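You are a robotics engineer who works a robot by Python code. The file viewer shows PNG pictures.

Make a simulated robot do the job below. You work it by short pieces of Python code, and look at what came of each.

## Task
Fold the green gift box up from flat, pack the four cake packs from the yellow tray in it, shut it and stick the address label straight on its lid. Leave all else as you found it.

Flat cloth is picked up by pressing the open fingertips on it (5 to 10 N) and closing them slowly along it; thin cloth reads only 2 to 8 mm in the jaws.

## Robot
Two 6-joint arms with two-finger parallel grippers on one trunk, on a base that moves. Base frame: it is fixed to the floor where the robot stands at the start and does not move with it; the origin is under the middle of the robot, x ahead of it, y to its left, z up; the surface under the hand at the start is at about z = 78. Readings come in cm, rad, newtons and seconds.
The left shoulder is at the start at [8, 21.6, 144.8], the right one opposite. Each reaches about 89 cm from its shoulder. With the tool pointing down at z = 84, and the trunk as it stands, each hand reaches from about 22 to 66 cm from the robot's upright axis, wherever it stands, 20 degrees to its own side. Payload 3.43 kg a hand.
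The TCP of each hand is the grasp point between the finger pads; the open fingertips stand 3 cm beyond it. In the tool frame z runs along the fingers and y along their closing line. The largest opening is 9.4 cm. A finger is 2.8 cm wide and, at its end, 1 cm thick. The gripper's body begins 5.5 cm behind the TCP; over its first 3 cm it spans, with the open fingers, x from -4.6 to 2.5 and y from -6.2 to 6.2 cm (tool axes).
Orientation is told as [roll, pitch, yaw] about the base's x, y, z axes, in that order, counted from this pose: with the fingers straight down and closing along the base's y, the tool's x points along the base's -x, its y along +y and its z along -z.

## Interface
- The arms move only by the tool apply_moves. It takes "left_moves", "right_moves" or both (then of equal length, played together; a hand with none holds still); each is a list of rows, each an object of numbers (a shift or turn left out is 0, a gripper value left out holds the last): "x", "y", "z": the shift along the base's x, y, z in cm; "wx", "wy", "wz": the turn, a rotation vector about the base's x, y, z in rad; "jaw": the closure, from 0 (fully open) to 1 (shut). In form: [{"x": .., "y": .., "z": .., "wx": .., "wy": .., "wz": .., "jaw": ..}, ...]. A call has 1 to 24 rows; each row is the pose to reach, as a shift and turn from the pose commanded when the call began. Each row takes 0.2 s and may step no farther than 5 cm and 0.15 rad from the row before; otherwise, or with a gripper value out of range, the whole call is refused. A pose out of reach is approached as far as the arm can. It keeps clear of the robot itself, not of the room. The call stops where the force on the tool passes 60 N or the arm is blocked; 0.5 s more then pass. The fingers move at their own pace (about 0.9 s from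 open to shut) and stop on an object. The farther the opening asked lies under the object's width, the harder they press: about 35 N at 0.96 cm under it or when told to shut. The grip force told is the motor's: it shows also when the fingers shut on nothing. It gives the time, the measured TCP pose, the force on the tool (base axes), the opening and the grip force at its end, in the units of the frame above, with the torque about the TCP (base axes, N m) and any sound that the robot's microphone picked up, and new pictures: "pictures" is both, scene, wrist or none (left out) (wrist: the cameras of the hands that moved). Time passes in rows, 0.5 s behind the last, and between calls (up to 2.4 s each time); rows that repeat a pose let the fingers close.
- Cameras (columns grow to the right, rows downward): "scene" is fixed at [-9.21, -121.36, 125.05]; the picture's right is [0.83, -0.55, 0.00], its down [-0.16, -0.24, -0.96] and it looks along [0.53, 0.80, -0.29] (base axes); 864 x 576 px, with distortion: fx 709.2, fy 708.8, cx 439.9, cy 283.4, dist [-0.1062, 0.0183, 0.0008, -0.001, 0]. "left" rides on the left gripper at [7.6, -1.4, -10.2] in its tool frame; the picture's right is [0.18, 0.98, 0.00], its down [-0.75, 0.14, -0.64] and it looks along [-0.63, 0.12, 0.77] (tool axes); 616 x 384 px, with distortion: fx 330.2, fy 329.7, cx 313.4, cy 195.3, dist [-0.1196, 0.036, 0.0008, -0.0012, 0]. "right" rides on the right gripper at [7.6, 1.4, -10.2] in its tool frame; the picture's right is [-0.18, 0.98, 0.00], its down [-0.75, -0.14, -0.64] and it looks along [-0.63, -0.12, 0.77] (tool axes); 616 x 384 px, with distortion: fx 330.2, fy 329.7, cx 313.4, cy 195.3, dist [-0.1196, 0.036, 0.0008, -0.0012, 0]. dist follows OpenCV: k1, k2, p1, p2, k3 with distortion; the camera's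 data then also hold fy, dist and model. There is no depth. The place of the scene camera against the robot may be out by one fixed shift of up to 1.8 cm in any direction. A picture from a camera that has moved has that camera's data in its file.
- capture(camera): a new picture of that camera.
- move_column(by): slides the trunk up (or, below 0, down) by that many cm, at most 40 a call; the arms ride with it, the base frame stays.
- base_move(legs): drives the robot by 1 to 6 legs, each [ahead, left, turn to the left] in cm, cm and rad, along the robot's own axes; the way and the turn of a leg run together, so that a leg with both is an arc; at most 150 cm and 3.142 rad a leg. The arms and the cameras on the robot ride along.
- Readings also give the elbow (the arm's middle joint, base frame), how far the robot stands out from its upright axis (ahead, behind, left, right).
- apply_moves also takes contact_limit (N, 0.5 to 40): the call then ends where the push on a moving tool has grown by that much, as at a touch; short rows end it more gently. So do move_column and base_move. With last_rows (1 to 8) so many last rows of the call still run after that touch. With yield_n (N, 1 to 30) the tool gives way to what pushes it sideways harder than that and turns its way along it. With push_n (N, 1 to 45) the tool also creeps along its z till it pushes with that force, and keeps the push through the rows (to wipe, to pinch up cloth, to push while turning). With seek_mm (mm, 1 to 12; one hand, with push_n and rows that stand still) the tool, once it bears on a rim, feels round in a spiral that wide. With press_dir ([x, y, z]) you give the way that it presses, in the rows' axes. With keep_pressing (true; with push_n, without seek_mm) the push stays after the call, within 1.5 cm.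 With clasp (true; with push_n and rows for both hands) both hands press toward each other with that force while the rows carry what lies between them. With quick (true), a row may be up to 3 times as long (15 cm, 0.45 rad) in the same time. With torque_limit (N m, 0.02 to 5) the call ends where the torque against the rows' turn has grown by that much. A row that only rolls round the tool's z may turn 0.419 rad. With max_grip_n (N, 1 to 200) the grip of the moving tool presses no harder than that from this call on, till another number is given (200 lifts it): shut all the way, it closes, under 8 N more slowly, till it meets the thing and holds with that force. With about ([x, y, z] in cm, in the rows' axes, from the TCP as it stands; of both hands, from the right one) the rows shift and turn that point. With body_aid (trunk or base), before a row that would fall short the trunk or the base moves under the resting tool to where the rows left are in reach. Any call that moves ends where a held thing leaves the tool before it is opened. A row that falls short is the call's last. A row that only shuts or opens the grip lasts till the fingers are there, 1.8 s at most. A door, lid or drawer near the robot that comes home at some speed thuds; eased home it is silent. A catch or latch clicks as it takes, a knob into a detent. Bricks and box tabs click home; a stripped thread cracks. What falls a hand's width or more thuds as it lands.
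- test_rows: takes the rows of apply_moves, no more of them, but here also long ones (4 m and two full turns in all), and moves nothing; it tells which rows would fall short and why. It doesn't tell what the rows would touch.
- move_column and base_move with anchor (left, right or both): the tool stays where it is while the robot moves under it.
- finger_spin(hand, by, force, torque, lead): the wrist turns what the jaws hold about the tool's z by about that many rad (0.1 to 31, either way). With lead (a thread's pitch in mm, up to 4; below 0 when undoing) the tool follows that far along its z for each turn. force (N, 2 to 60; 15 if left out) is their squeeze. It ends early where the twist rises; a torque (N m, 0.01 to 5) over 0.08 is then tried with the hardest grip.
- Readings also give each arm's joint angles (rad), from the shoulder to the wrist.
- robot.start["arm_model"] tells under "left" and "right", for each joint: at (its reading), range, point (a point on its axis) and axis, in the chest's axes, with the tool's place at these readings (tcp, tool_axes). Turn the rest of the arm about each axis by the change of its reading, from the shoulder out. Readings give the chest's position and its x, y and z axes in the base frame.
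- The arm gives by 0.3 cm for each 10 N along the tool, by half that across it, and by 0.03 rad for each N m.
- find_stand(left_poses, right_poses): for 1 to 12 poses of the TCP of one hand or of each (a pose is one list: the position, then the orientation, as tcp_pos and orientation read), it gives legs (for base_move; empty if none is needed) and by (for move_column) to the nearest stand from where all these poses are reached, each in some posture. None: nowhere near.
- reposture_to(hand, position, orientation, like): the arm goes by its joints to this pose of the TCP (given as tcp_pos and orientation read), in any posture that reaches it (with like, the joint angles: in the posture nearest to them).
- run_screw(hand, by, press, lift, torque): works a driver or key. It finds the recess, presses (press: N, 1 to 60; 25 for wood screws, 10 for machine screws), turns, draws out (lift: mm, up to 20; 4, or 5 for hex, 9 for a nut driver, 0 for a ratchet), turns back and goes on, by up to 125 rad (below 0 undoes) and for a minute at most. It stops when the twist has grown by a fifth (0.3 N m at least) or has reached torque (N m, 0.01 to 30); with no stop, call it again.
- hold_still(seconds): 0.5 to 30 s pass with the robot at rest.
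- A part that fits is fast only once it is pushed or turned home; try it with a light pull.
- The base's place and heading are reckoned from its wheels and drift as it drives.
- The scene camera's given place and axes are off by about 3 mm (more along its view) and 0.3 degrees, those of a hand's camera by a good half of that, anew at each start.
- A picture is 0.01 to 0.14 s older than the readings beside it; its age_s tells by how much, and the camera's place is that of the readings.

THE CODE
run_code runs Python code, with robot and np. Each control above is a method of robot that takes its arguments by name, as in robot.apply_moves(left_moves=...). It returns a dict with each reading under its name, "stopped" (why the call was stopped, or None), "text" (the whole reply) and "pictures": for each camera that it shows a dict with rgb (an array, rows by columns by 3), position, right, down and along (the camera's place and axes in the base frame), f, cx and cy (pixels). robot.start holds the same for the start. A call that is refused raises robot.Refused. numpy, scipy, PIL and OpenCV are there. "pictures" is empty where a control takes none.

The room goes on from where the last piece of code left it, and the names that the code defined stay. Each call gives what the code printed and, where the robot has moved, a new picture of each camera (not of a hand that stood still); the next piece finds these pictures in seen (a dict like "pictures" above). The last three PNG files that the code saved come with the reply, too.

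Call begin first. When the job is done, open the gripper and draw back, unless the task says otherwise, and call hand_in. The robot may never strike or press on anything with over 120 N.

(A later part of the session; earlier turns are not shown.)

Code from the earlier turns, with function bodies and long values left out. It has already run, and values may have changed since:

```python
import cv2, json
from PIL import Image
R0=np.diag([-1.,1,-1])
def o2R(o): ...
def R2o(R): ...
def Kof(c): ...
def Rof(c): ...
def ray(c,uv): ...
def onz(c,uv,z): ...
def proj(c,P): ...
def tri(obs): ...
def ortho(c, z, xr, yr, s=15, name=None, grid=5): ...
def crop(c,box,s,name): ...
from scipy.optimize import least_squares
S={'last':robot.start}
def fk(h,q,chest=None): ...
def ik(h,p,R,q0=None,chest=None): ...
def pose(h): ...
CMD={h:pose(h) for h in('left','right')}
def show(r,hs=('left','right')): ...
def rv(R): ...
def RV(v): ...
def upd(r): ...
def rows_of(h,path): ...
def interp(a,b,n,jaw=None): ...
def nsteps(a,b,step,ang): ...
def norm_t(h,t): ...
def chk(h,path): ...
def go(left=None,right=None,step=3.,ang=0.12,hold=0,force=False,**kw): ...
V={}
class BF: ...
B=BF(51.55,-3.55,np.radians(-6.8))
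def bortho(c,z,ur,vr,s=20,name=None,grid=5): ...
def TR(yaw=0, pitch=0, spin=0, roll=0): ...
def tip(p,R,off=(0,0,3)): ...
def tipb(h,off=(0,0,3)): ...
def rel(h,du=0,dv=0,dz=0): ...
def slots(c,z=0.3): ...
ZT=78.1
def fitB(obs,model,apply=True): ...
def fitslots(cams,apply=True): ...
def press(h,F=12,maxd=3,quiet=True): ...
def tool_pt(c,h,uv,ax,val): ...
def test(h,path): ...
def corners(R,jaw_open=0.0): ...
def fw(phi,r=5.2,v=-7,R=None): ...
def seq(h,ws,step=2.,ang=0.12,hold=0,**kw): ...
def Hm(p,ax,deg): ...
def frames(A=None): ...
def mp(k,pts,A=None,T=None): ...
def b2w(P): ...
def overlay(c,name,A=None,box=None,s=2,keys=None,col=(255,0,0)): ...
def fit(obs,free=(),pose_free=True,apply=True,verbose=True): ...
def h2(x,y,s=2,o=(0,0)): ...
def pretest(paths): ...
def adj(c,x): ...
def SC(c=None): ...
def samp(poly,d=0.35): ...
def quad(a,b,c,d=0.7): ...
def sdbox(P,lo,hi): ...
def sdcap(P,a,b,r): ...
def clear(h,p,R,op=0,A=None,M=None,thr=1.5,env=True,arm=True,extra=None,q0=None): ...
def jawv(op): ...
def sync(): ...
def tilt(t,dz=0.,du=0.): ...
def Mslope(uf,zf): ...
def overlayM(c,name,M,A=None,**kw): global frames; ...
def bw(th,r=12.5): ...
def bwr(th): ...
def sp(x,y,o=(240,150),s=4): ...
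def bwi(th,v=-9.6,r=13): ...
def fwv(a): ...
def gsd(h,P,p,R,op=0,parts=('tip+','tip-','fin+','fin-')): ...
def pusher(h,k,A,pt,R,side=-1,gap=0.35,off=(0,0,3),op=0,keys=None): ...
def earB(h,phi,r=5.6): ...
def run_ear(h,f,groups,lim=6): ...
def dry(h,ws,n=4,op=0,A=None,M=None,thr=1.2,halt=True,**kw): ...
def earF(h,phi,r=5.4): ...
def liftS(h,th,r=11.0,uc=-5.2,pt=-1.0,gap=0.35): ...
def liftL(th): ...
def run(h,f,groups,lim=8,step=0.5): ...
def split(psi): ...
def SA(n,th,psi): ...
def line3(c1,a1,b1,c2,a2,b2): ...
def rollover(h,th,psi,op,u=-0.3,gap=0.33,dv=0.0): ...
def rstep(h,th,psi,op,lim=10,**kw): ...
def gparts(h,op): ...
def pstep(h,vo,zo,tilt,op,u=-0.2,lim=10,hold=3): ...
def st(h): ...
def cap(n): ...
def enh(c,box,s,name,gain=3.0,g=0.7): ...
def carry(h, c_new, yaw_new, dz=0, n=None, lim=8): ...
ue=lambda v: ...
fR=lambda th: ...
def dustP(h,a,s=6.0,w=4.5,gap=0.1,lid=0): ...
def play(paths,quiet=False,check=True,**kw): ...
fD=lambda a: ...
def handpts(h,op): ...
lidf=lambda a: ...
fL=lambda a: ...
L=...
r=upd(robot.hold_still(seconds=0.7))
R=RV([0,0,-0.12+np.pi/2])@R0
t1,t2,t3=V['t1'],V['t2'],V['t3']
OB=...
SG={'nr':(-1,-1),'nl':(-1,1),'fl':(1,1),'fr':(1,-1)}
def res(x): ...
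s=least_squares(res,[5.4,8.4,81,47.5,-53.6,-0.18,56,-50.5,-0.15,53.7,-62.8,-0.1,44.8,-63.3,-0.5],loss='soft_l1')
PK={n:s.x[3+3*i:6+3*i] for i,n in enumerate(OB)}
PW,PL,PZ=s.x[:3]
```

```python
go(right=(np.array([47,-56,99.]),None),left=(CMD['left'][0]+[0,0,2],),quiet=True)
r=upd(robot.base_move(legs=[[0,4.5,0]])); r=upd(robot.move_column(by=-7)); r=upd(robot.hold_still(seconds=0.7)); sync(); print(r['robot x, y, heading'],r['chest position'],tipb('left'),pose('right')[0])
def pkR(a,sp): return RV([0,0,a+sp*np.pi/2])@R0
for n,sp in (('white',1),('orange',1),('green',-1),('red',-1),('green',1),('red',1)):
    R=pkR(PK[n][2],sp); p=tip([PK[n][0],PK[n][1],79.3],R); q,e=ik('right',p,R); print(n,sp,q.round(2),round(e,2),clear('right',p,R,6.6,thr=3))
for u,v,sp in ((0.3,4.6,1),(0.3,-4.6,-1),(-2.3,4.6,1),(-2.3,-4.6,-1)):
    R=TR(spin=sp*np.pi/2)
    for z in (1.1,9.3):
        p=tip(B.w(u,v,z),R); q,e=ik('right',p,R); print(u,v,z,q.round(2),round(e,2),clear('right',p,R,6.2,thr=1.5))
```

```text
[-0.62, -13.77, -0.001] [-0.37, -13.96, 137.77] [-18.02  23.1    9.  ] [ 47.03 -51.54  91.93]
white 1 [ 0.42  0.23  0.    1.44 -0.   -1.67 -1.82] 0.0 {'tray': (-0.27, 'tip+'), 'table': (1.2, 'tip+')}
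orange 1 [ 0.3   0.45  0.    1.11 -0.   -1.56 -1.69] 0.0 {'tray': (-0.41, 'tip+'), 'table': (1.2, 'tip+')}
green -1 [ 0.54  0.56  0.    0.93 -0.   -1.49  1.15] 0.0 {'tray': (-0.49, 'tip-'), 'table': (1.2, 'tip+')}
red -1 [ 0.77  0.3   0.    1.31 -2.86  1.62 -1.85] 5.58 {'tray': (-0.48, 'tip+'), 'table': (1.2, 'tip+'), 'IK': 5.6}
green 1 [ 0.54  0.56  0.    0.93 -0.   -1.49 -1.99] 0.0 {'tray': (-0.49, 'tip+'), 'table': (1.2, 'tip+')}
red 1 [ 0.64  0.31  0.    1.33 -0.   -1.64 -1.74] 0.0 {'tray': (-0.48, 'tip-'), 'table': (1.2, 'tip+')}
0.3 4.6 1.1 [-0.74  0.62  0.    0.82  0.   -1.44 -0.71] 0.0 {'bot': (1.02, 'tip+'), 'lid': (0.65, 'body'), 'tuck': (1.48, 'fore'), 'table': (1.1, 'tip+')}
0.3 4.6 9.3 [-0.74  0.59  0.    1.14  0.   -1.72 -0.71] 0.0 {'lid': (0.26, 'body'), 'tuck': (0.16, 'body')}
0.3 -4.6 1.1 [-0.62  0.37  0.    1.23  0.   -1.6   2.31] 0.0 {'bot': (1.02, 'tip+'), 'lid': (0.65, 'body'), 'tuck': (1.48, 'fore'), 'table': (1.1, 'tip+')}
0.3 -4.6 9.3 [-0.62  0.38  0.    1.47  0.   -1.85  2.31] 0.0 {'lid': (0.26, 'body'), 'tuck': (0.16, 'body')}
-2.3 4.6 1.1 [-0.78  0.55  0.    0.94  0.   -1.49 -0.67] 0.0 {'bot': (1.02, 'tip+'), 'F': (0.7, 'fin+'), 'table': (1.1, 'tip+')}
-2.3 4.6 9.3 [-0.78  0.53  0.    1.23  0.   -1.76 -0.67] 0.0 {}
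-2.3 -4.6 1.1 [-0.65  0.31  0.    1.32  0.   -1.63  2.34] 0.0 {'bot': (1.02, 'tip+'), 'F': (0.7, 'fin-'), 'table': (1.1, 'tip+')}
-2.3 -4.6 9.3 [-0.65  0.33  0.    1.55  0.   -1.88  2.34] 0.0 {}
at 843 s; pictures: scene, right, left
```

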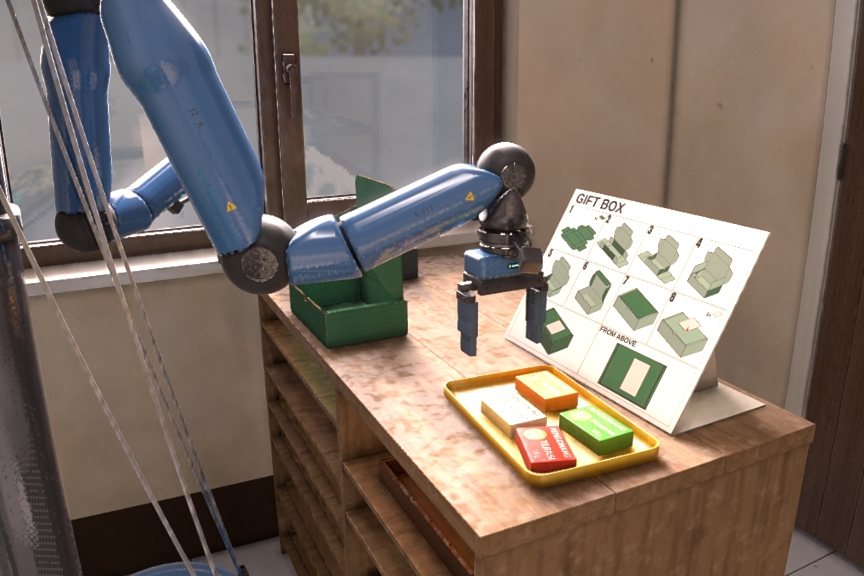

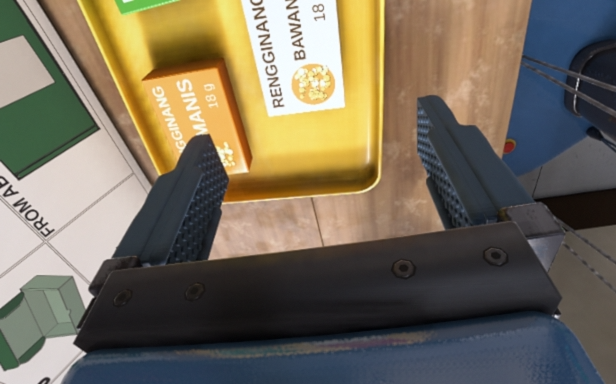

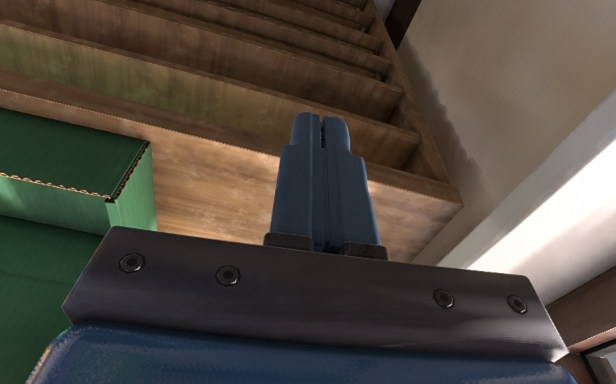

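```python
def drawP(c,name,polys,s=2,box=None,im=None):
    im0=c['rgb']; box=(0,0,im0.shape[1],im0.shape[0]) if box is None else box
    x0,y0,x1,y1=box
    im=cv2.resize(np.ascontiguousarray(im0[y0:y1,x0:x1]),None,fx=s,fy=s,interpolation=cv2.INTER_CUBIC)
    for P in polys:
        P=np.array(list(P)+[P[0]])
        for a,b in zip(P[:-1],P[1:]):
            X=np.linspace(a,b,max(2,int(np.linalg.norm(a-b)*3)))
            X=X[((X-c['position'])@np.array(c['along']))>2]
            if not len(X): continue
            uv=(proj(c,X)-[x0,y0]+0.5)*s-0.5
            for q in uv:
                if -50<q[0]<5000 and -50<q[1]<5000: cv2.circle(im,(int(round(q[0])),int(round(q[1]))),1,(0,0,255),-1)
    Image.fromarray(im).save(name)
def pkpoly(x,z=None): return [np.array([x[0],x[1],PZ if z is None else z])+RV([0,0,x[2]])@[a*PW/2,b*PL/2,0] for a,b in((-1,-1),(-1,1),(1,1),(1,-1))]
n='white'; R=pkR(PK[n][2],1)
go(right=(tip([PK[n][0],PK[n][1],83.5],R),R,jawv(6.7)),quiet=True,hold=4,max_grip_n=7)
cr=cap('right'); drawP(cr,'a.png',[pkpoly(x) for x in PK.values()])
cl=cap('left'); overlay(cl,'b.png')
print(pose('right')[0],S['last']['right_opening'])
```

```text
[ 47.68 -53.78  86.6 ] 7.34
at 844 s; pictures: scene, right, a.png, b.png
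```

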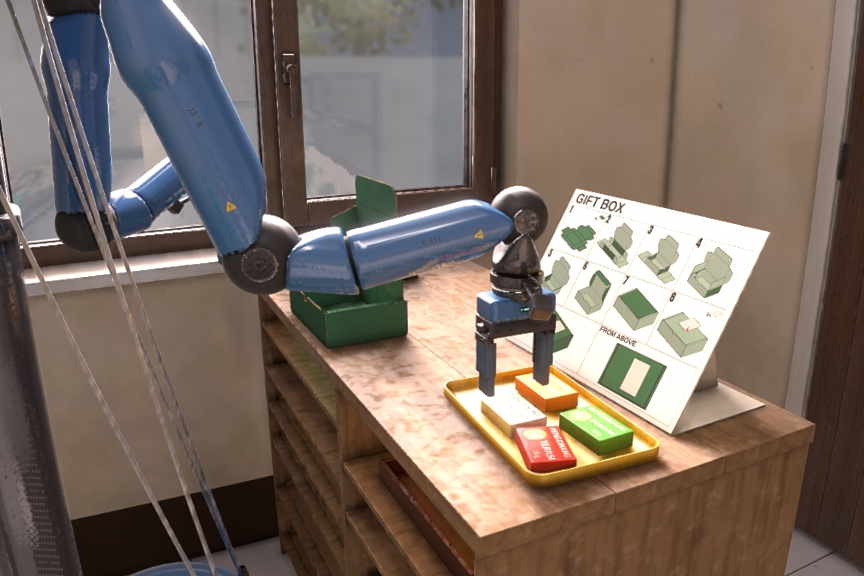

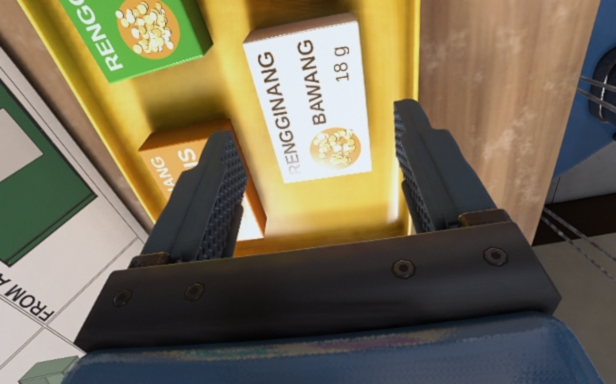

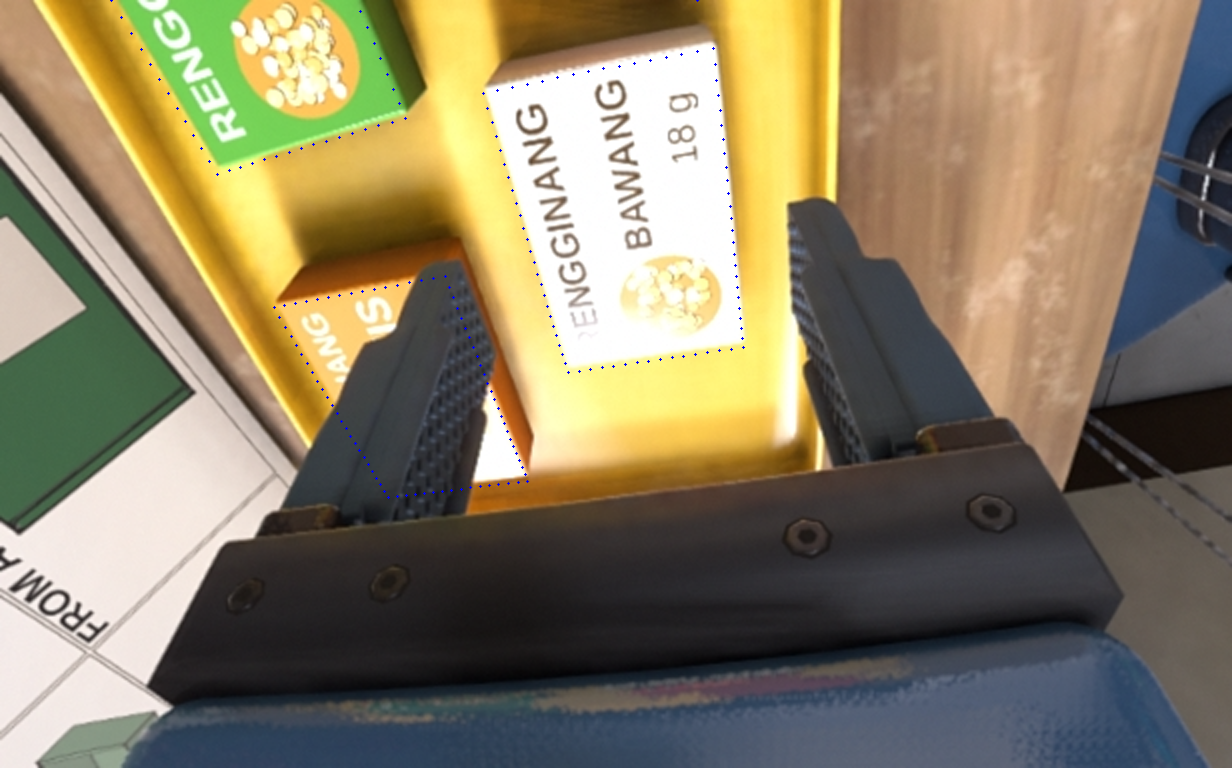

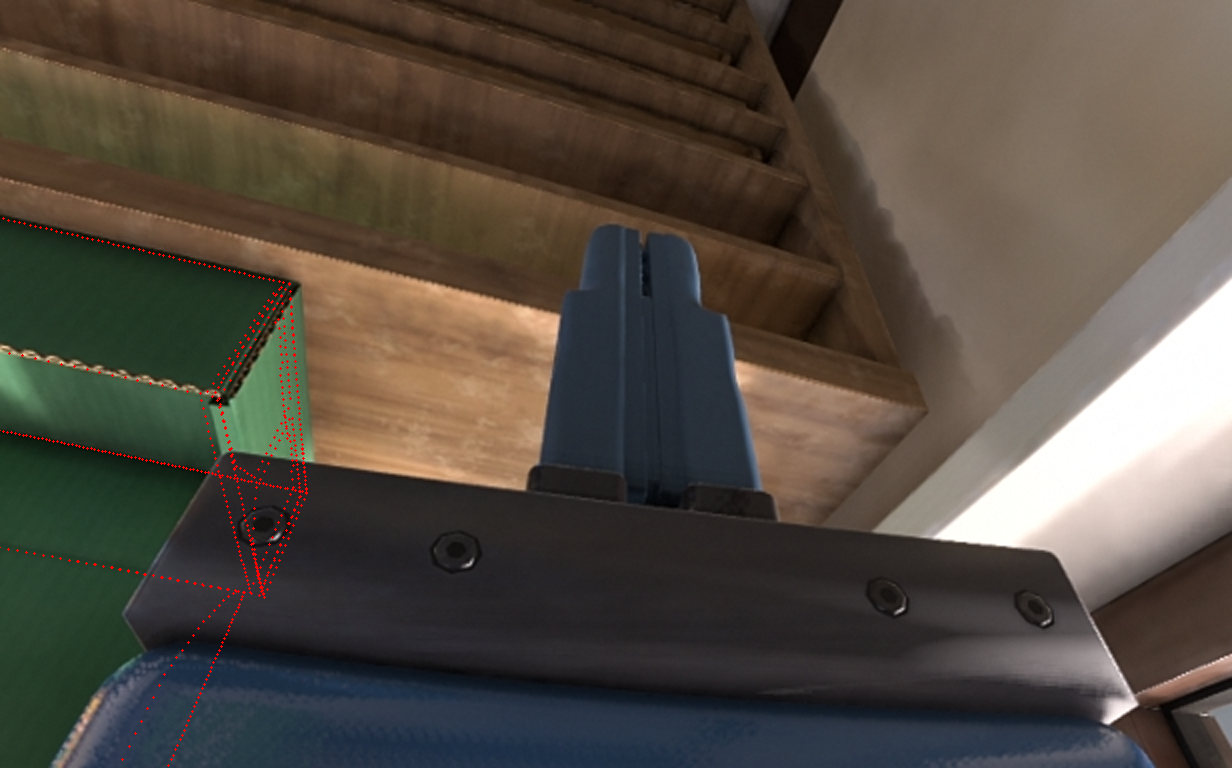

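```python
def pick(n,sp,op=6.6):
    R=pkR(PK[n][2],sp); x,y=PK[n][:2]
    go(right=(tip([x,y,82.3],R),R,jawv(op)),quiet=True,hold=2,max_grip_n=9)
    r=seq('right',[(tip([x,y,79.35],R),R)],step=0.6,quiet=True,hold=1,contact_limit=3); print(n,'down',pose('right')[0],r['right_opening'],r['stopped'])
    assert not r['stopped']
    r=go(right=(None,None,1.0),hold=6,quiet=True,max_grip_n=6); print('op',r['right_opening'],r['right_grip_force'],r['right_contact_force'])
    assert 4.9<r['right_opening']<5.9
    r=seq('right',[(CMD['right'][0]+[0,0,1.5],),(tip([x,y,ZT+9.6],R),R)],step=1.5,quiet=True,hold=1); print('op',r['right_opening'],r['right_grip_force'],r['right_contact_force'])
def over(v,sp):
    R=TR(spin=sp*np.pi/2)
    ws=[(tip(B.w(-4,-28,9.8),R),R),(tip(B.w(-7.5,-20,9.8),R),R),(tip(B.w(-7.5,-4 if sp<0 else 1,9.8),R),R),(tip(B.w(-2.2,v,9.6),R),R)]
    dry('right',ws,n=5,op=5.5)
    r=seq('right',ws,step=2.5,quiet=True,hold=2); st('right')
pick('white',1)
over(4.6,1)
cr=cap('right'); overlay(cr,'a.png')
```

```text
white down [ 47.65 -53.7   82.29] 6.82 None
op 5.5 7.5 [-0.6, -0.1, 0.5]
op 5.5 8.0 [0.8, 0.4, -0.4]
op 5.5 g 7.4 F [ 0.37  0.6  -0.8 ] M [-0.03 -0.03 -0.04] hold [-0.05  0.24  0.19] out [0.69 4.44 9.71]
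at 858 s; pictures: scene, right, a.png
```

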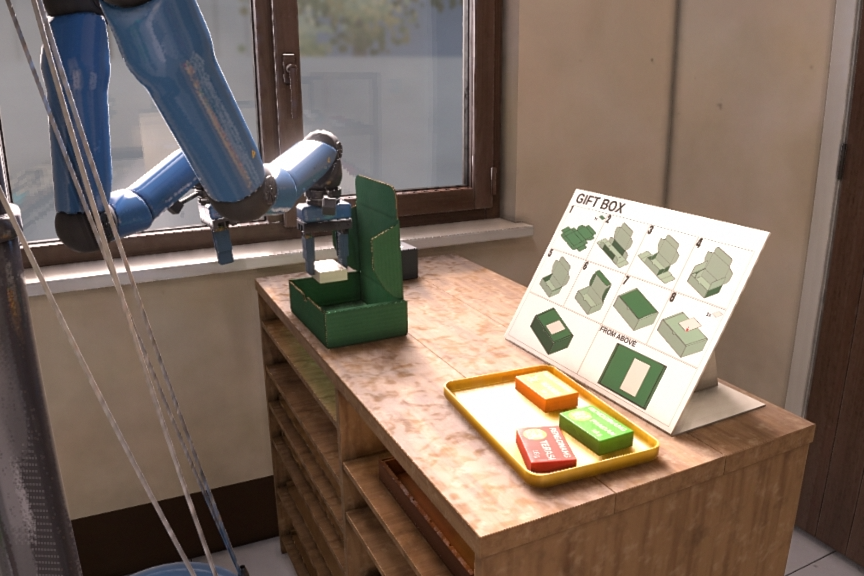

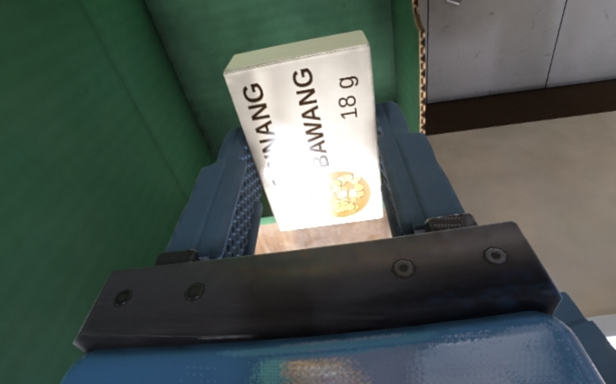

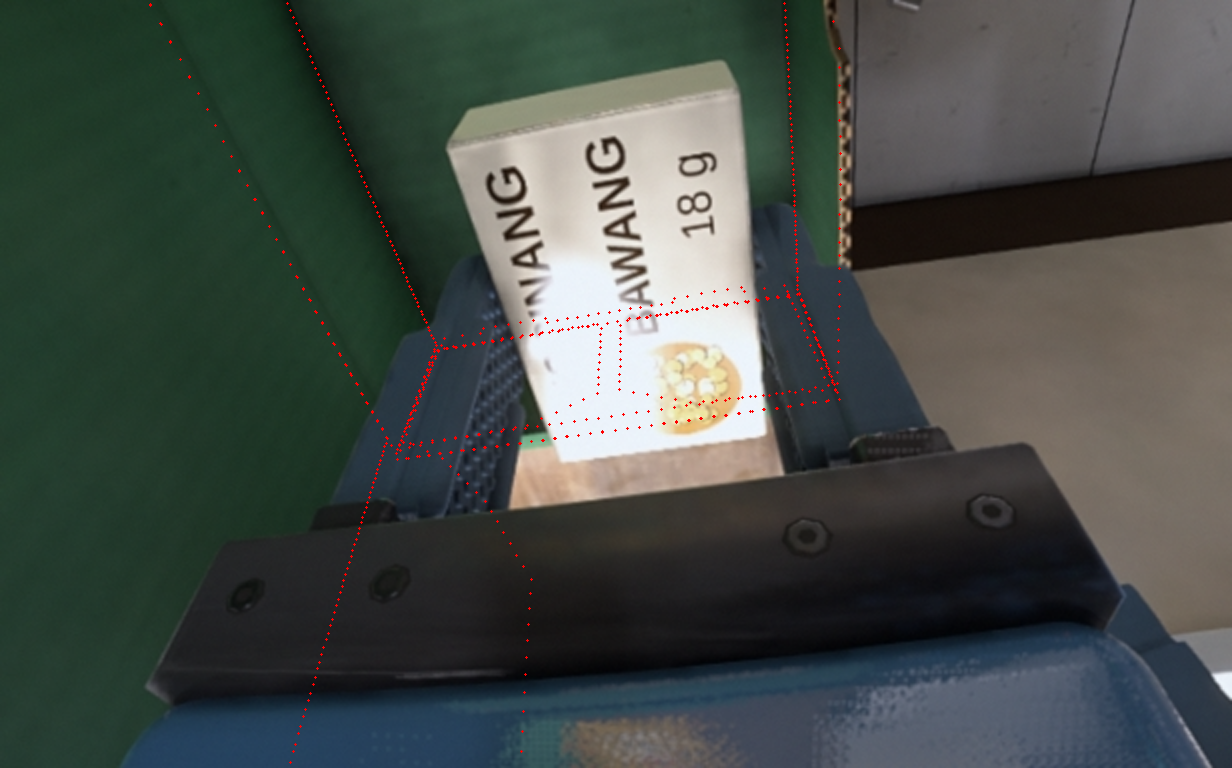

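```python
B.set(*B.w(-0.15,0.2,0)[:2],B.yaw)
def place(u,v,sp,op=6.3):
    R=TR(spin=sp*np.pi/2)
    r=seq('right',[(tip(B.w(min(u,-1.8),v,5),R),R),(tip(B.w(u,v,1.7),R),R)],step=0.9,quiet=True,hold=1,contact_limit=3); st('right'); assert not r['stopped']
    r=seq('right',[(tip(B.w(u,v,0.6),R),R)],step=0.12,quiet=True,hold=0,contact_limit=1.8); st('right')
    r=go(right=(None,None,jawv(op)),hold=4,quiet=True); st('right')
    r=seq('right',[(tip(B.w(u,v,4.2),R),R)],step=1.0,quiet=True,hold=0,contact_limit=3); st('right')
def shove(u0,u1,v,sp,tl=0.15):
    # pack centre from u0 to u1
    R=TR(spin=sp*np.pi/2); us=max(u0-2.75-1.0-0.45,-5.7)
    r=go(right=(tip(B.w(max(us,-3.0),v,4.2),R),R,1.0),hold=4,quiet=True,max_grip_n=20)
    r=seq('right',[(tip(B.w(us,v,4.0),R),R),(tip(B.w(us,v,1.3),R),R)],step=0.6,quiet=True,hold=1,contact_limit=3); st('right'); assert not r['stopped']
    R2=TR(pitch=-tl,spin=sp*np.pi/2)
    r=seq('right',[(tip(B.w(u1-2.75-1.0,v,1.2),R2),R2)],step=0.4,ang=0.03,quiet=True,hold=1,contact_limit=3); st('right')
    r=seq('right',[(tip(B.w(u1-2.75-1.8,v,1.6),R2),R2),(tip(B.w(-2.5,v,5),R),R),(tip(B.w(-2.5,v,9.6),R),R)],step=1.2,quiet=True,hold=1,contact_limit=4); st('right')
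place(-0.5,4.6,1)
shove(-0.5,4.4,4.6,1)
go(right=(None,None,jawv(8.5)),hold=4,quiet=True)
cr=cap('right'); overlay(cr,'a.png')
bortho(cr,2.7,(-9,9),(-13,13),s=36,name='b.png',grid=2)
```

```text
op 5.5 g 7.5 F [-0.12  0.19  0.1 ] M [0.03 0.   0.04] hold [ 0.21 -0.88 -0.5 ] out [2.4  4.7  1.76] 
  >> stopped in row 6 (right hand): the force on the tool changed by as much as was asked; the commanded pose now lies on the row's line, as far along as the tool go
op 5.5 g 8.3 F [0.36 0.35 0.2 ] M [0.02 0.03 0.02] hold [-0.2  -0.02 -0.3 ] out [2.2  4.63 1.26] STOP
op 6.29 g 0.0 F [-0.15 -0.26  0.11] M [ 0.01 -0.01 -0.03] hold [ 0.14  0.11 -0.04] out [2.69 4.61 1.26] 
op 6.29 g 0.0 F [-0.58  0.64  0.3 ] M [-0.03 -0.   -0.02] hold [ 0.37  0.25 -0.2 ] out [2.72 4.49 4.14] 
op 0.03 g 0.2 F [ 0.57 -0.54  0.2 ] M [ 0.   -0.04  0.02] hold [ 0.01 -0.91 -0.1 ] out [-4.62  4.64  1.24] 
op 0.03 g 0.1 F [ 0.63 -1.03  0.8 ] M [ 0.01 -0.02  0.01] hold [-0.74  0.31 -0.1 ] out [0.91 4.52 1.08] 
op 0.03 g 0.0 F [-0.06 -0.31  0.1 ] M [-0.03  0.01  0.  ] hold [-0.49 -0.96  0.4 ] out [-2.38  4.53  9.64]
at 880 s; pictures: scene, right, a.png, b.png
```

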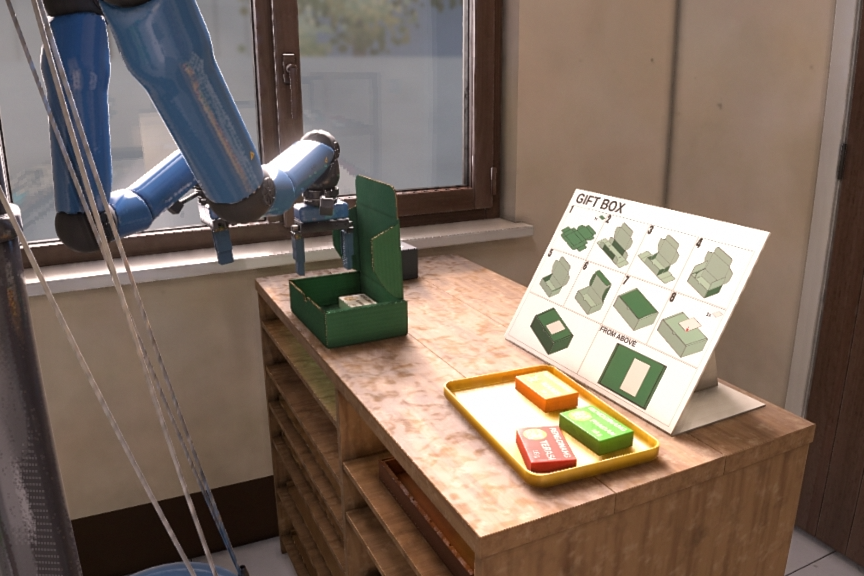

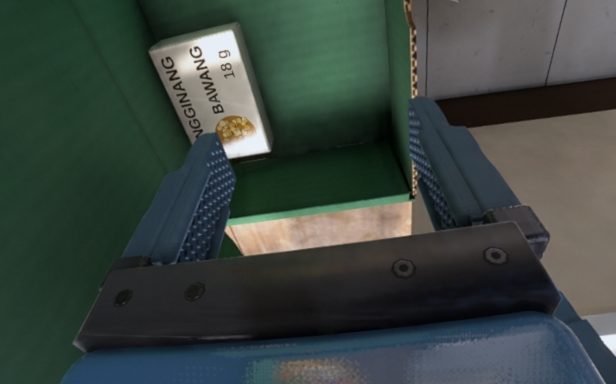

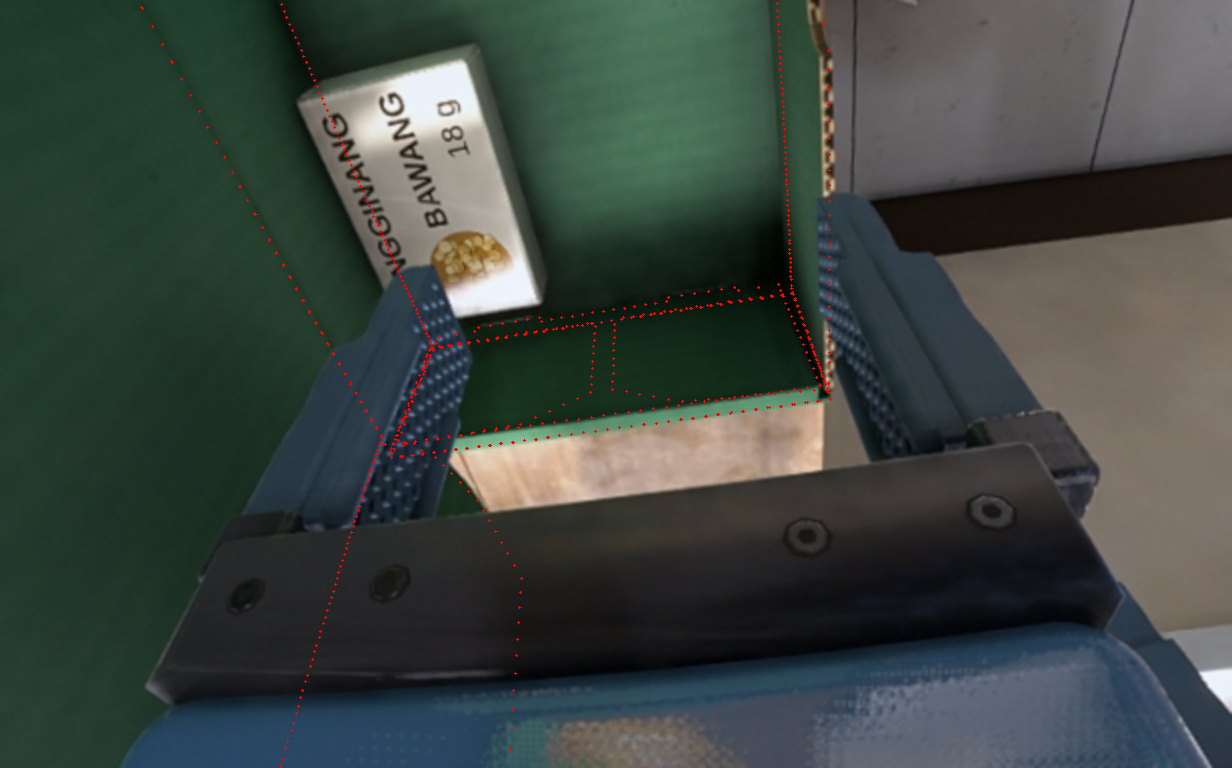

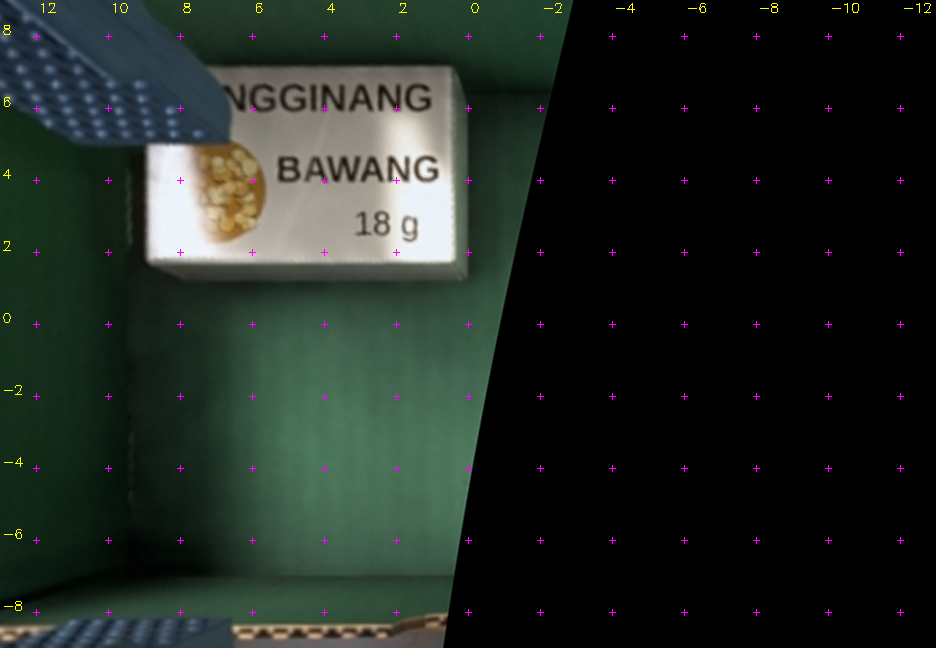

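```python
def out(sp,v,n2,sp2):
    R=TR(spin=sp*np.pi/2); R2=pkR(PK[n2][2],sp2)
    ws=[(tip(B.w(-7.5,v*0.5,9.8),R),R,jawv(6.6)),(tip(B.w(-7.5,-20,9.8),R),R),(tip(B.w(-4,-30,9.8),R),R)]
    if sp2!=sp: ws+=[(tip(B.w(-3,-36,9.8),TR()),TR())]
    ws+=[(tip([PK[n2][0],PK[n2][1],86],R2),R2),(tip([PK[n2][0],PK[n2][1],83.5],R2),R2)]
    dry('right',ws,n=5,op=6.6)
    seq('right',ws,step=2.5,ang=0.14,quiet=True,hold=2,max_grip_n=20); st('right')
    c=cap('right'); drawP(c,'p.png',[pkpoly(PK[n2])],s=1.5)
out(1,4.6,'orange',1)
```

```text
op 6.61 g 0.2 F [-0.02  0.14  0.02] M [-0.01 -0.03  0.02] hold [-0.45  0.24 -0.12] out [ 17.95 -46.68   5.28]
at 887 s; pictures: scene, right, p.png
```

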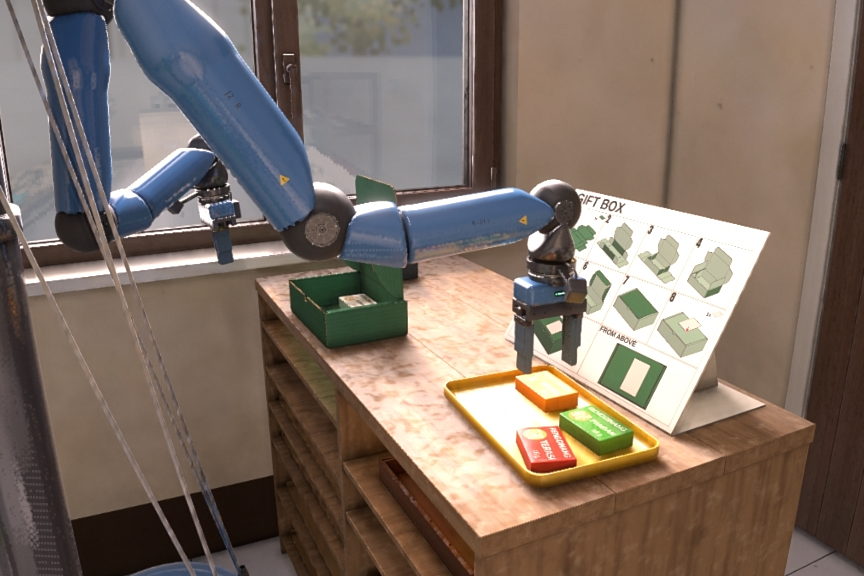

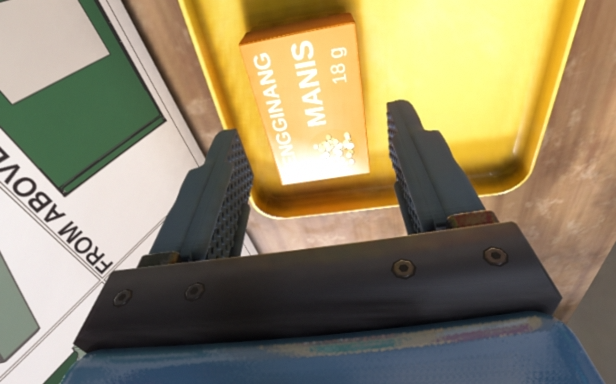

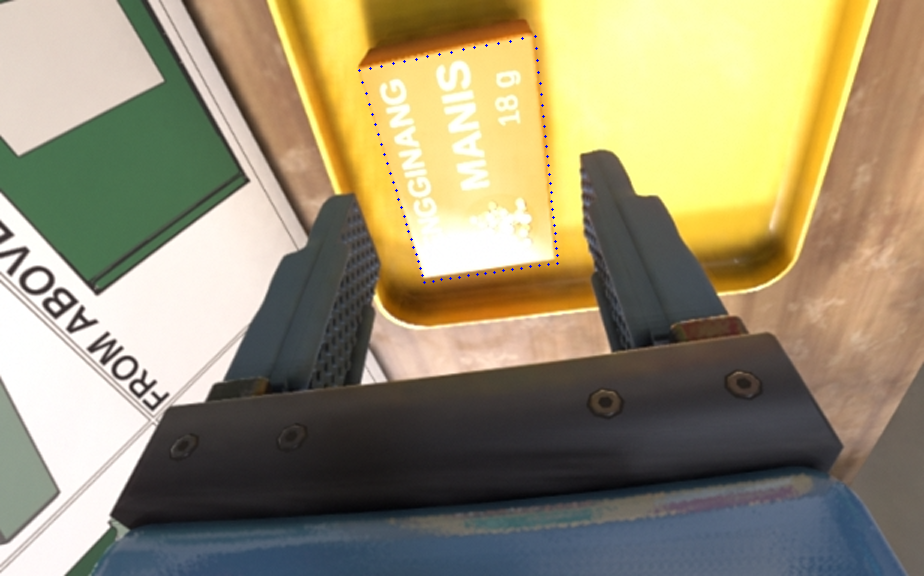

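```python
pick('orange',1,op=6.3)
over(4.6,1)
place(-2.6,4.6,1,op=6.0)
R=TR(spin=np.pi/2)
seq('right',[(tip(B.w(-2.5,4.6,9.6),R),R)],step=1.2,quiet=True,hold=1,contact_limit=4)
go(right=(None,None,jawv(8.5)),hold=3,quiet=True)
cr=cap('right'); bortho(cr,2.7,(-9,9),(-13,13),s=30,name='b.png',grid=2)
out(1,4.6,'green',-1)
```

```text
orange down [ 56.45 -50.73  82.38] 6.33 None
op 5.51 8.0 [0.4, 0.5, 0.7]
op 5.51 7.9 [0.2, -0.3, -0.5]
op 5.51 g 7.8 F [ 0.16  0.12 -0.2 ] M [ 0.01 -0.03  0.  ] hold [ 0.13 -0.3   0.15] out [0.68 4.57 9.59] 
op 5.51 g 8.2 F [-0.3  -0.04 -1.4 ] M [-0.02 -0.    0.01] hold [ 0.15  0.42 -0.7 ] out [0.24 4.53 1.7 ] 
  >> stopped in row 8 (right hand): the force on the tool changed by as much as was asked; the commanded pose now lies on the row's line, as far along as the tool go
op 5.51 g 8.2 F [-0.05  0.4   0.8 ] M [ 0.01 -0.02  0.  ] hold [-0.5  -0.06 -0.3 ] out [0.19 4.45 1.06] STOP
op 5.99 g 0.1 F [-0.13 -0.06  0.18] M [ 0.05  0.01 -0.03] hold [0.18 0.   0.  ] out [0.46 4.42 1.08] 
op 5.99 g 0.1 F [-1.04  0.28 -0.4 ] M [-0.02 -0.01 -0.04] hold [ 0.49 -0.75 -0.3 ] out [0.42 4.73 4.1 ] 
Traceback (most recent call last):
  File "code146", line 7, in out
    seq('right',ws,step=2.5,ang=0.14,quiet=True,hold=2,max_grip_n=20); st('right')
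    ~~~^^^^^^^^^^^^^^^^^^^^^^^^^^^^^^^^^^^^^^^^^^^^^^^^^^^^^^^^^^^^^^
  File "code18", line 10, in seq
    return play({h:path},**kw)
  File "code127", line 4, in play
    if check: pretest(paths)
              ~~~~~~~^^^^^^^
  File "code23", line 8, in pretest
    if 'short' in t: raise RuntimeError(t)
                     ^^^^^^^^^^^^^^^^^^^^^
RuntimeError: right hand would fall short: row 23, 24 (row 23: joint 6 at its end (1 is at the shoulder); short by 1.3 cm and 2.112 rad; another posture of the arm reaches the last pose; with body_aid the robot looks for a place from which the rows are in reach)
at 913 s; pictures: scene, right, b.png
```

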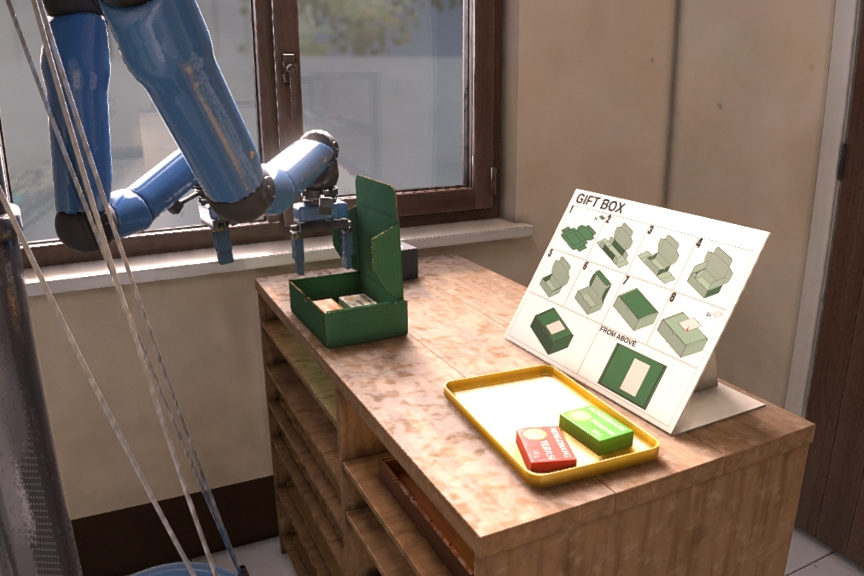

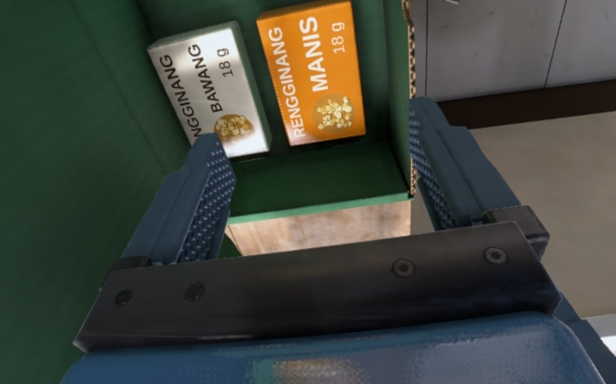

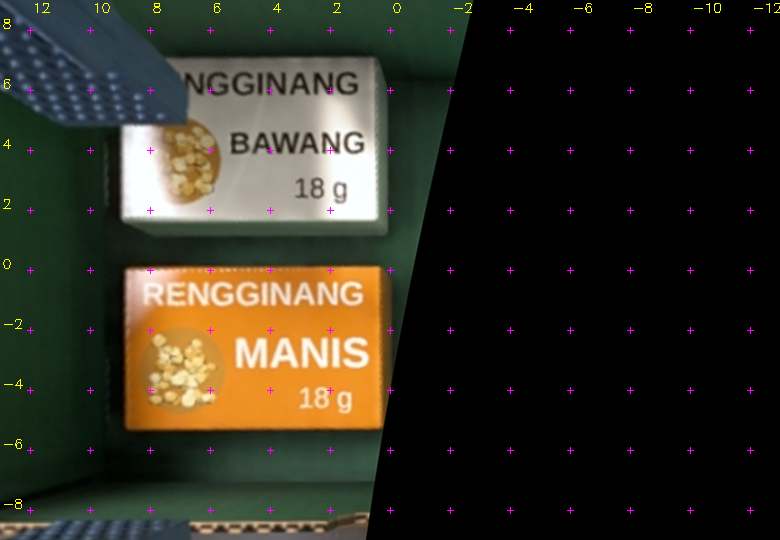

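```python
def out(sp,v,n2,sp2):
    R=TR(spin=sp*np.pi/2); R2=pkR(PK[n2][2],sp2)
    ws=[(tip(B.w(-7.5,v*0.5,9.8),R),R,jawv(6.4)),(tip(B.w(-7.5,-20,9.8),R),R),(tip(B.w(-4,-30,9.8),R),R)]
    if sp2!=sp: ws+=[(tip(B.w(-3,-36,9.8),TR()),TR())]
    dry('right',ws,n=5,op=6.6); seq('right',ws,step=2.5,ang=0.14,quiet=True,max_grip_n=20)
    ws=[(tip([PK[n2][0],PK[n2][1],86],R2),R2),(tip([PK[n2][0],PK[n2][1],83.5],R2),R2)]
    dry('right',ws,n=5,op=6.6)
    seq('right',ws,step=2.5,ang=0.14,quiet=True,hold=2); st('right')
    c=cap('right'); drawP(c,'p.png',[pkpoly(PK[n2])],s=1.5); return c
c=out(1,4.6,'green',-1)
```

```text
op 6.42 g 0.0 F [ 0.54  0.03 -0.37] M [-0.02  0.01 -0.01] hold [-0.25 -0.4  -0.3 ] out [ 10.52 -59.07   5.53]
at 923 s; pictures: scene, right, p.png
```

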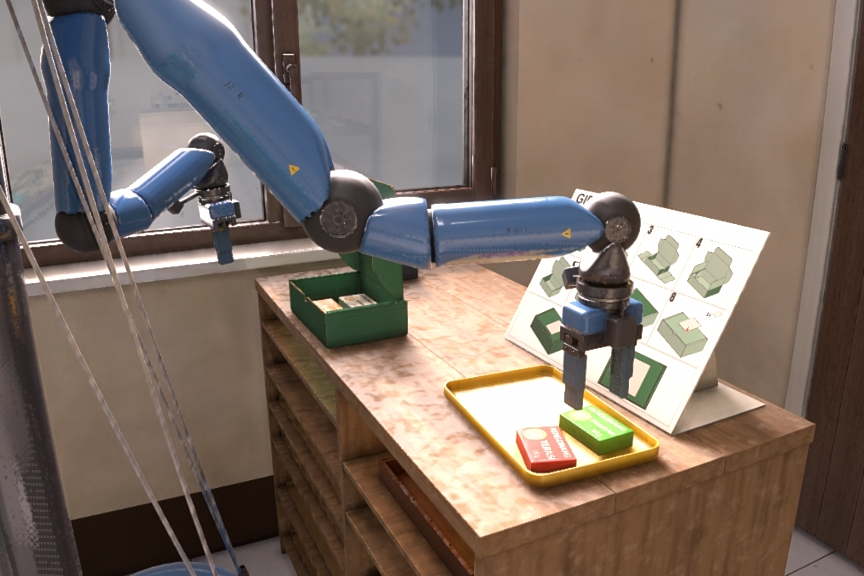

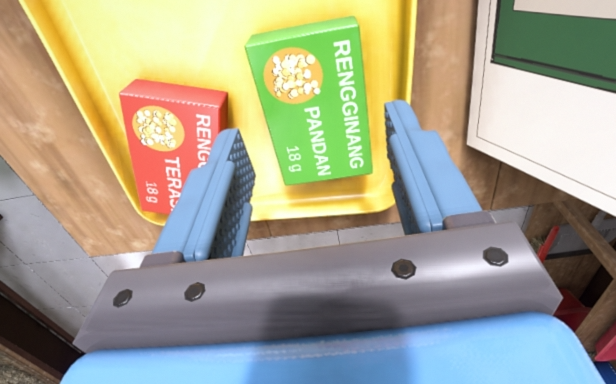

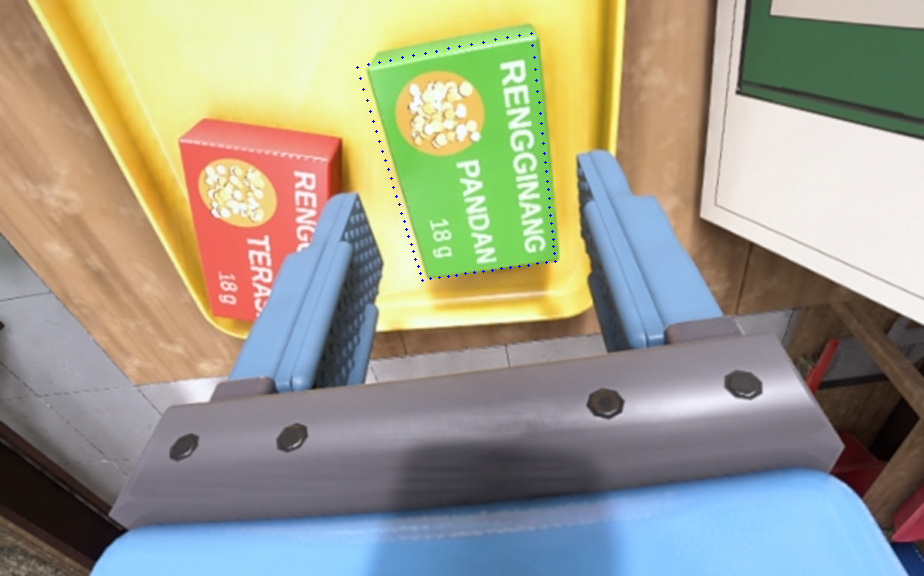

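```python
PK['green'][0]+=0.12
pick('green',-1,op=6.3)
over(-4.55,-1)
cr=cap('right'); overlay(cr,'a.png',s=1.5)
place(-0.5,-4.55,-1)
shove(-0.5,4.4,-4.55,-1)
go(right=(None,None,jawv(8.5)),hold=4,quiet=True)
cr=cap('right'); bortho(cr,2.7,(-9,9),(-13,13),s=30,name='b.png',grid=2)
c=out(-1,-4.55,'red',-1)
```

```text
green down [ 54.07 -62.76  82.34] 6.7 None
op 5.57 4.4 [-0.4, -0.3, 2.3]
op 5.57 4.2 [-0.4, 0.1, -0.2]
op 5.57 g 4.5 F [ 0.04  0.08 -0.79] M [ 0.02  0.04 -0.01] hold [ 0.01 -0.14  0.25] out [-4.88 -4.46  9.73] 
op 5.57 g 4.2 F [-0.36 -0.35 -1.2 ] M [-0.04  0.03  0.  ] hold [-0.25  0.37 -0.8 ] out [-3.24 -4.38  1.76] 
  >> stopped in row 7 (right hand): the force on the tool changed by as much as was asked; the commanded pose now lies on the row's line, as far along as the tool go
op 5.57 g 4.6 F [-0.24  1.18  1.1 ] M [-0.04  0.01  0.01] hold [-0.26  0.47  0.  ] out [-3.27 -4.6   1.13] STOP
op 6.34 g 0.0 F [0.12 0.02 0.  ] M [ 0.   -0.01  0.01] hold [0.26 0.03 0.15] out [-3.63 -4.59  1.12] 
op 6.34 g 0.0 F [-0.55 -0.47 -0.6 ] M [-0.01 -0.03 -0.01] hold [ 0.58  0.17 -0.3 ] out [-3.67 -4.4   4.3 ] 
op 0.01 g 0.2 F [ 1.15 -0.37  0.  ] M [ 0.02  0.01 -0.01] hold [-0.56  0.44 -0.7 ] out [-4.84 -4.42  1.32] 
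op 0.01 g 0.1 F [-0.63  0.23  1.  ] M [-0.01 -0.04  0.  ] hold [-0.77  0.51  0.3 ] out [ 0.76 -4.52  1.19] 
op 0.01 g 0.0 F [-1.09 -0.13  0.4 ] M [0.03 0.02 0.01] hold [ 0.69 -0.72 -0.3 ] out [-2.44 -4.54  9.62] 
op 6.37 g 0.1 F [ 0.57 -0.2  -0.63] M [0.01 0.03 0.01] hold [-0.31  0.29  0.  ] out [  1.85 -59.47   5.33]
at 966 s; pictures: scene, right, a.png, b.png, p.png
```

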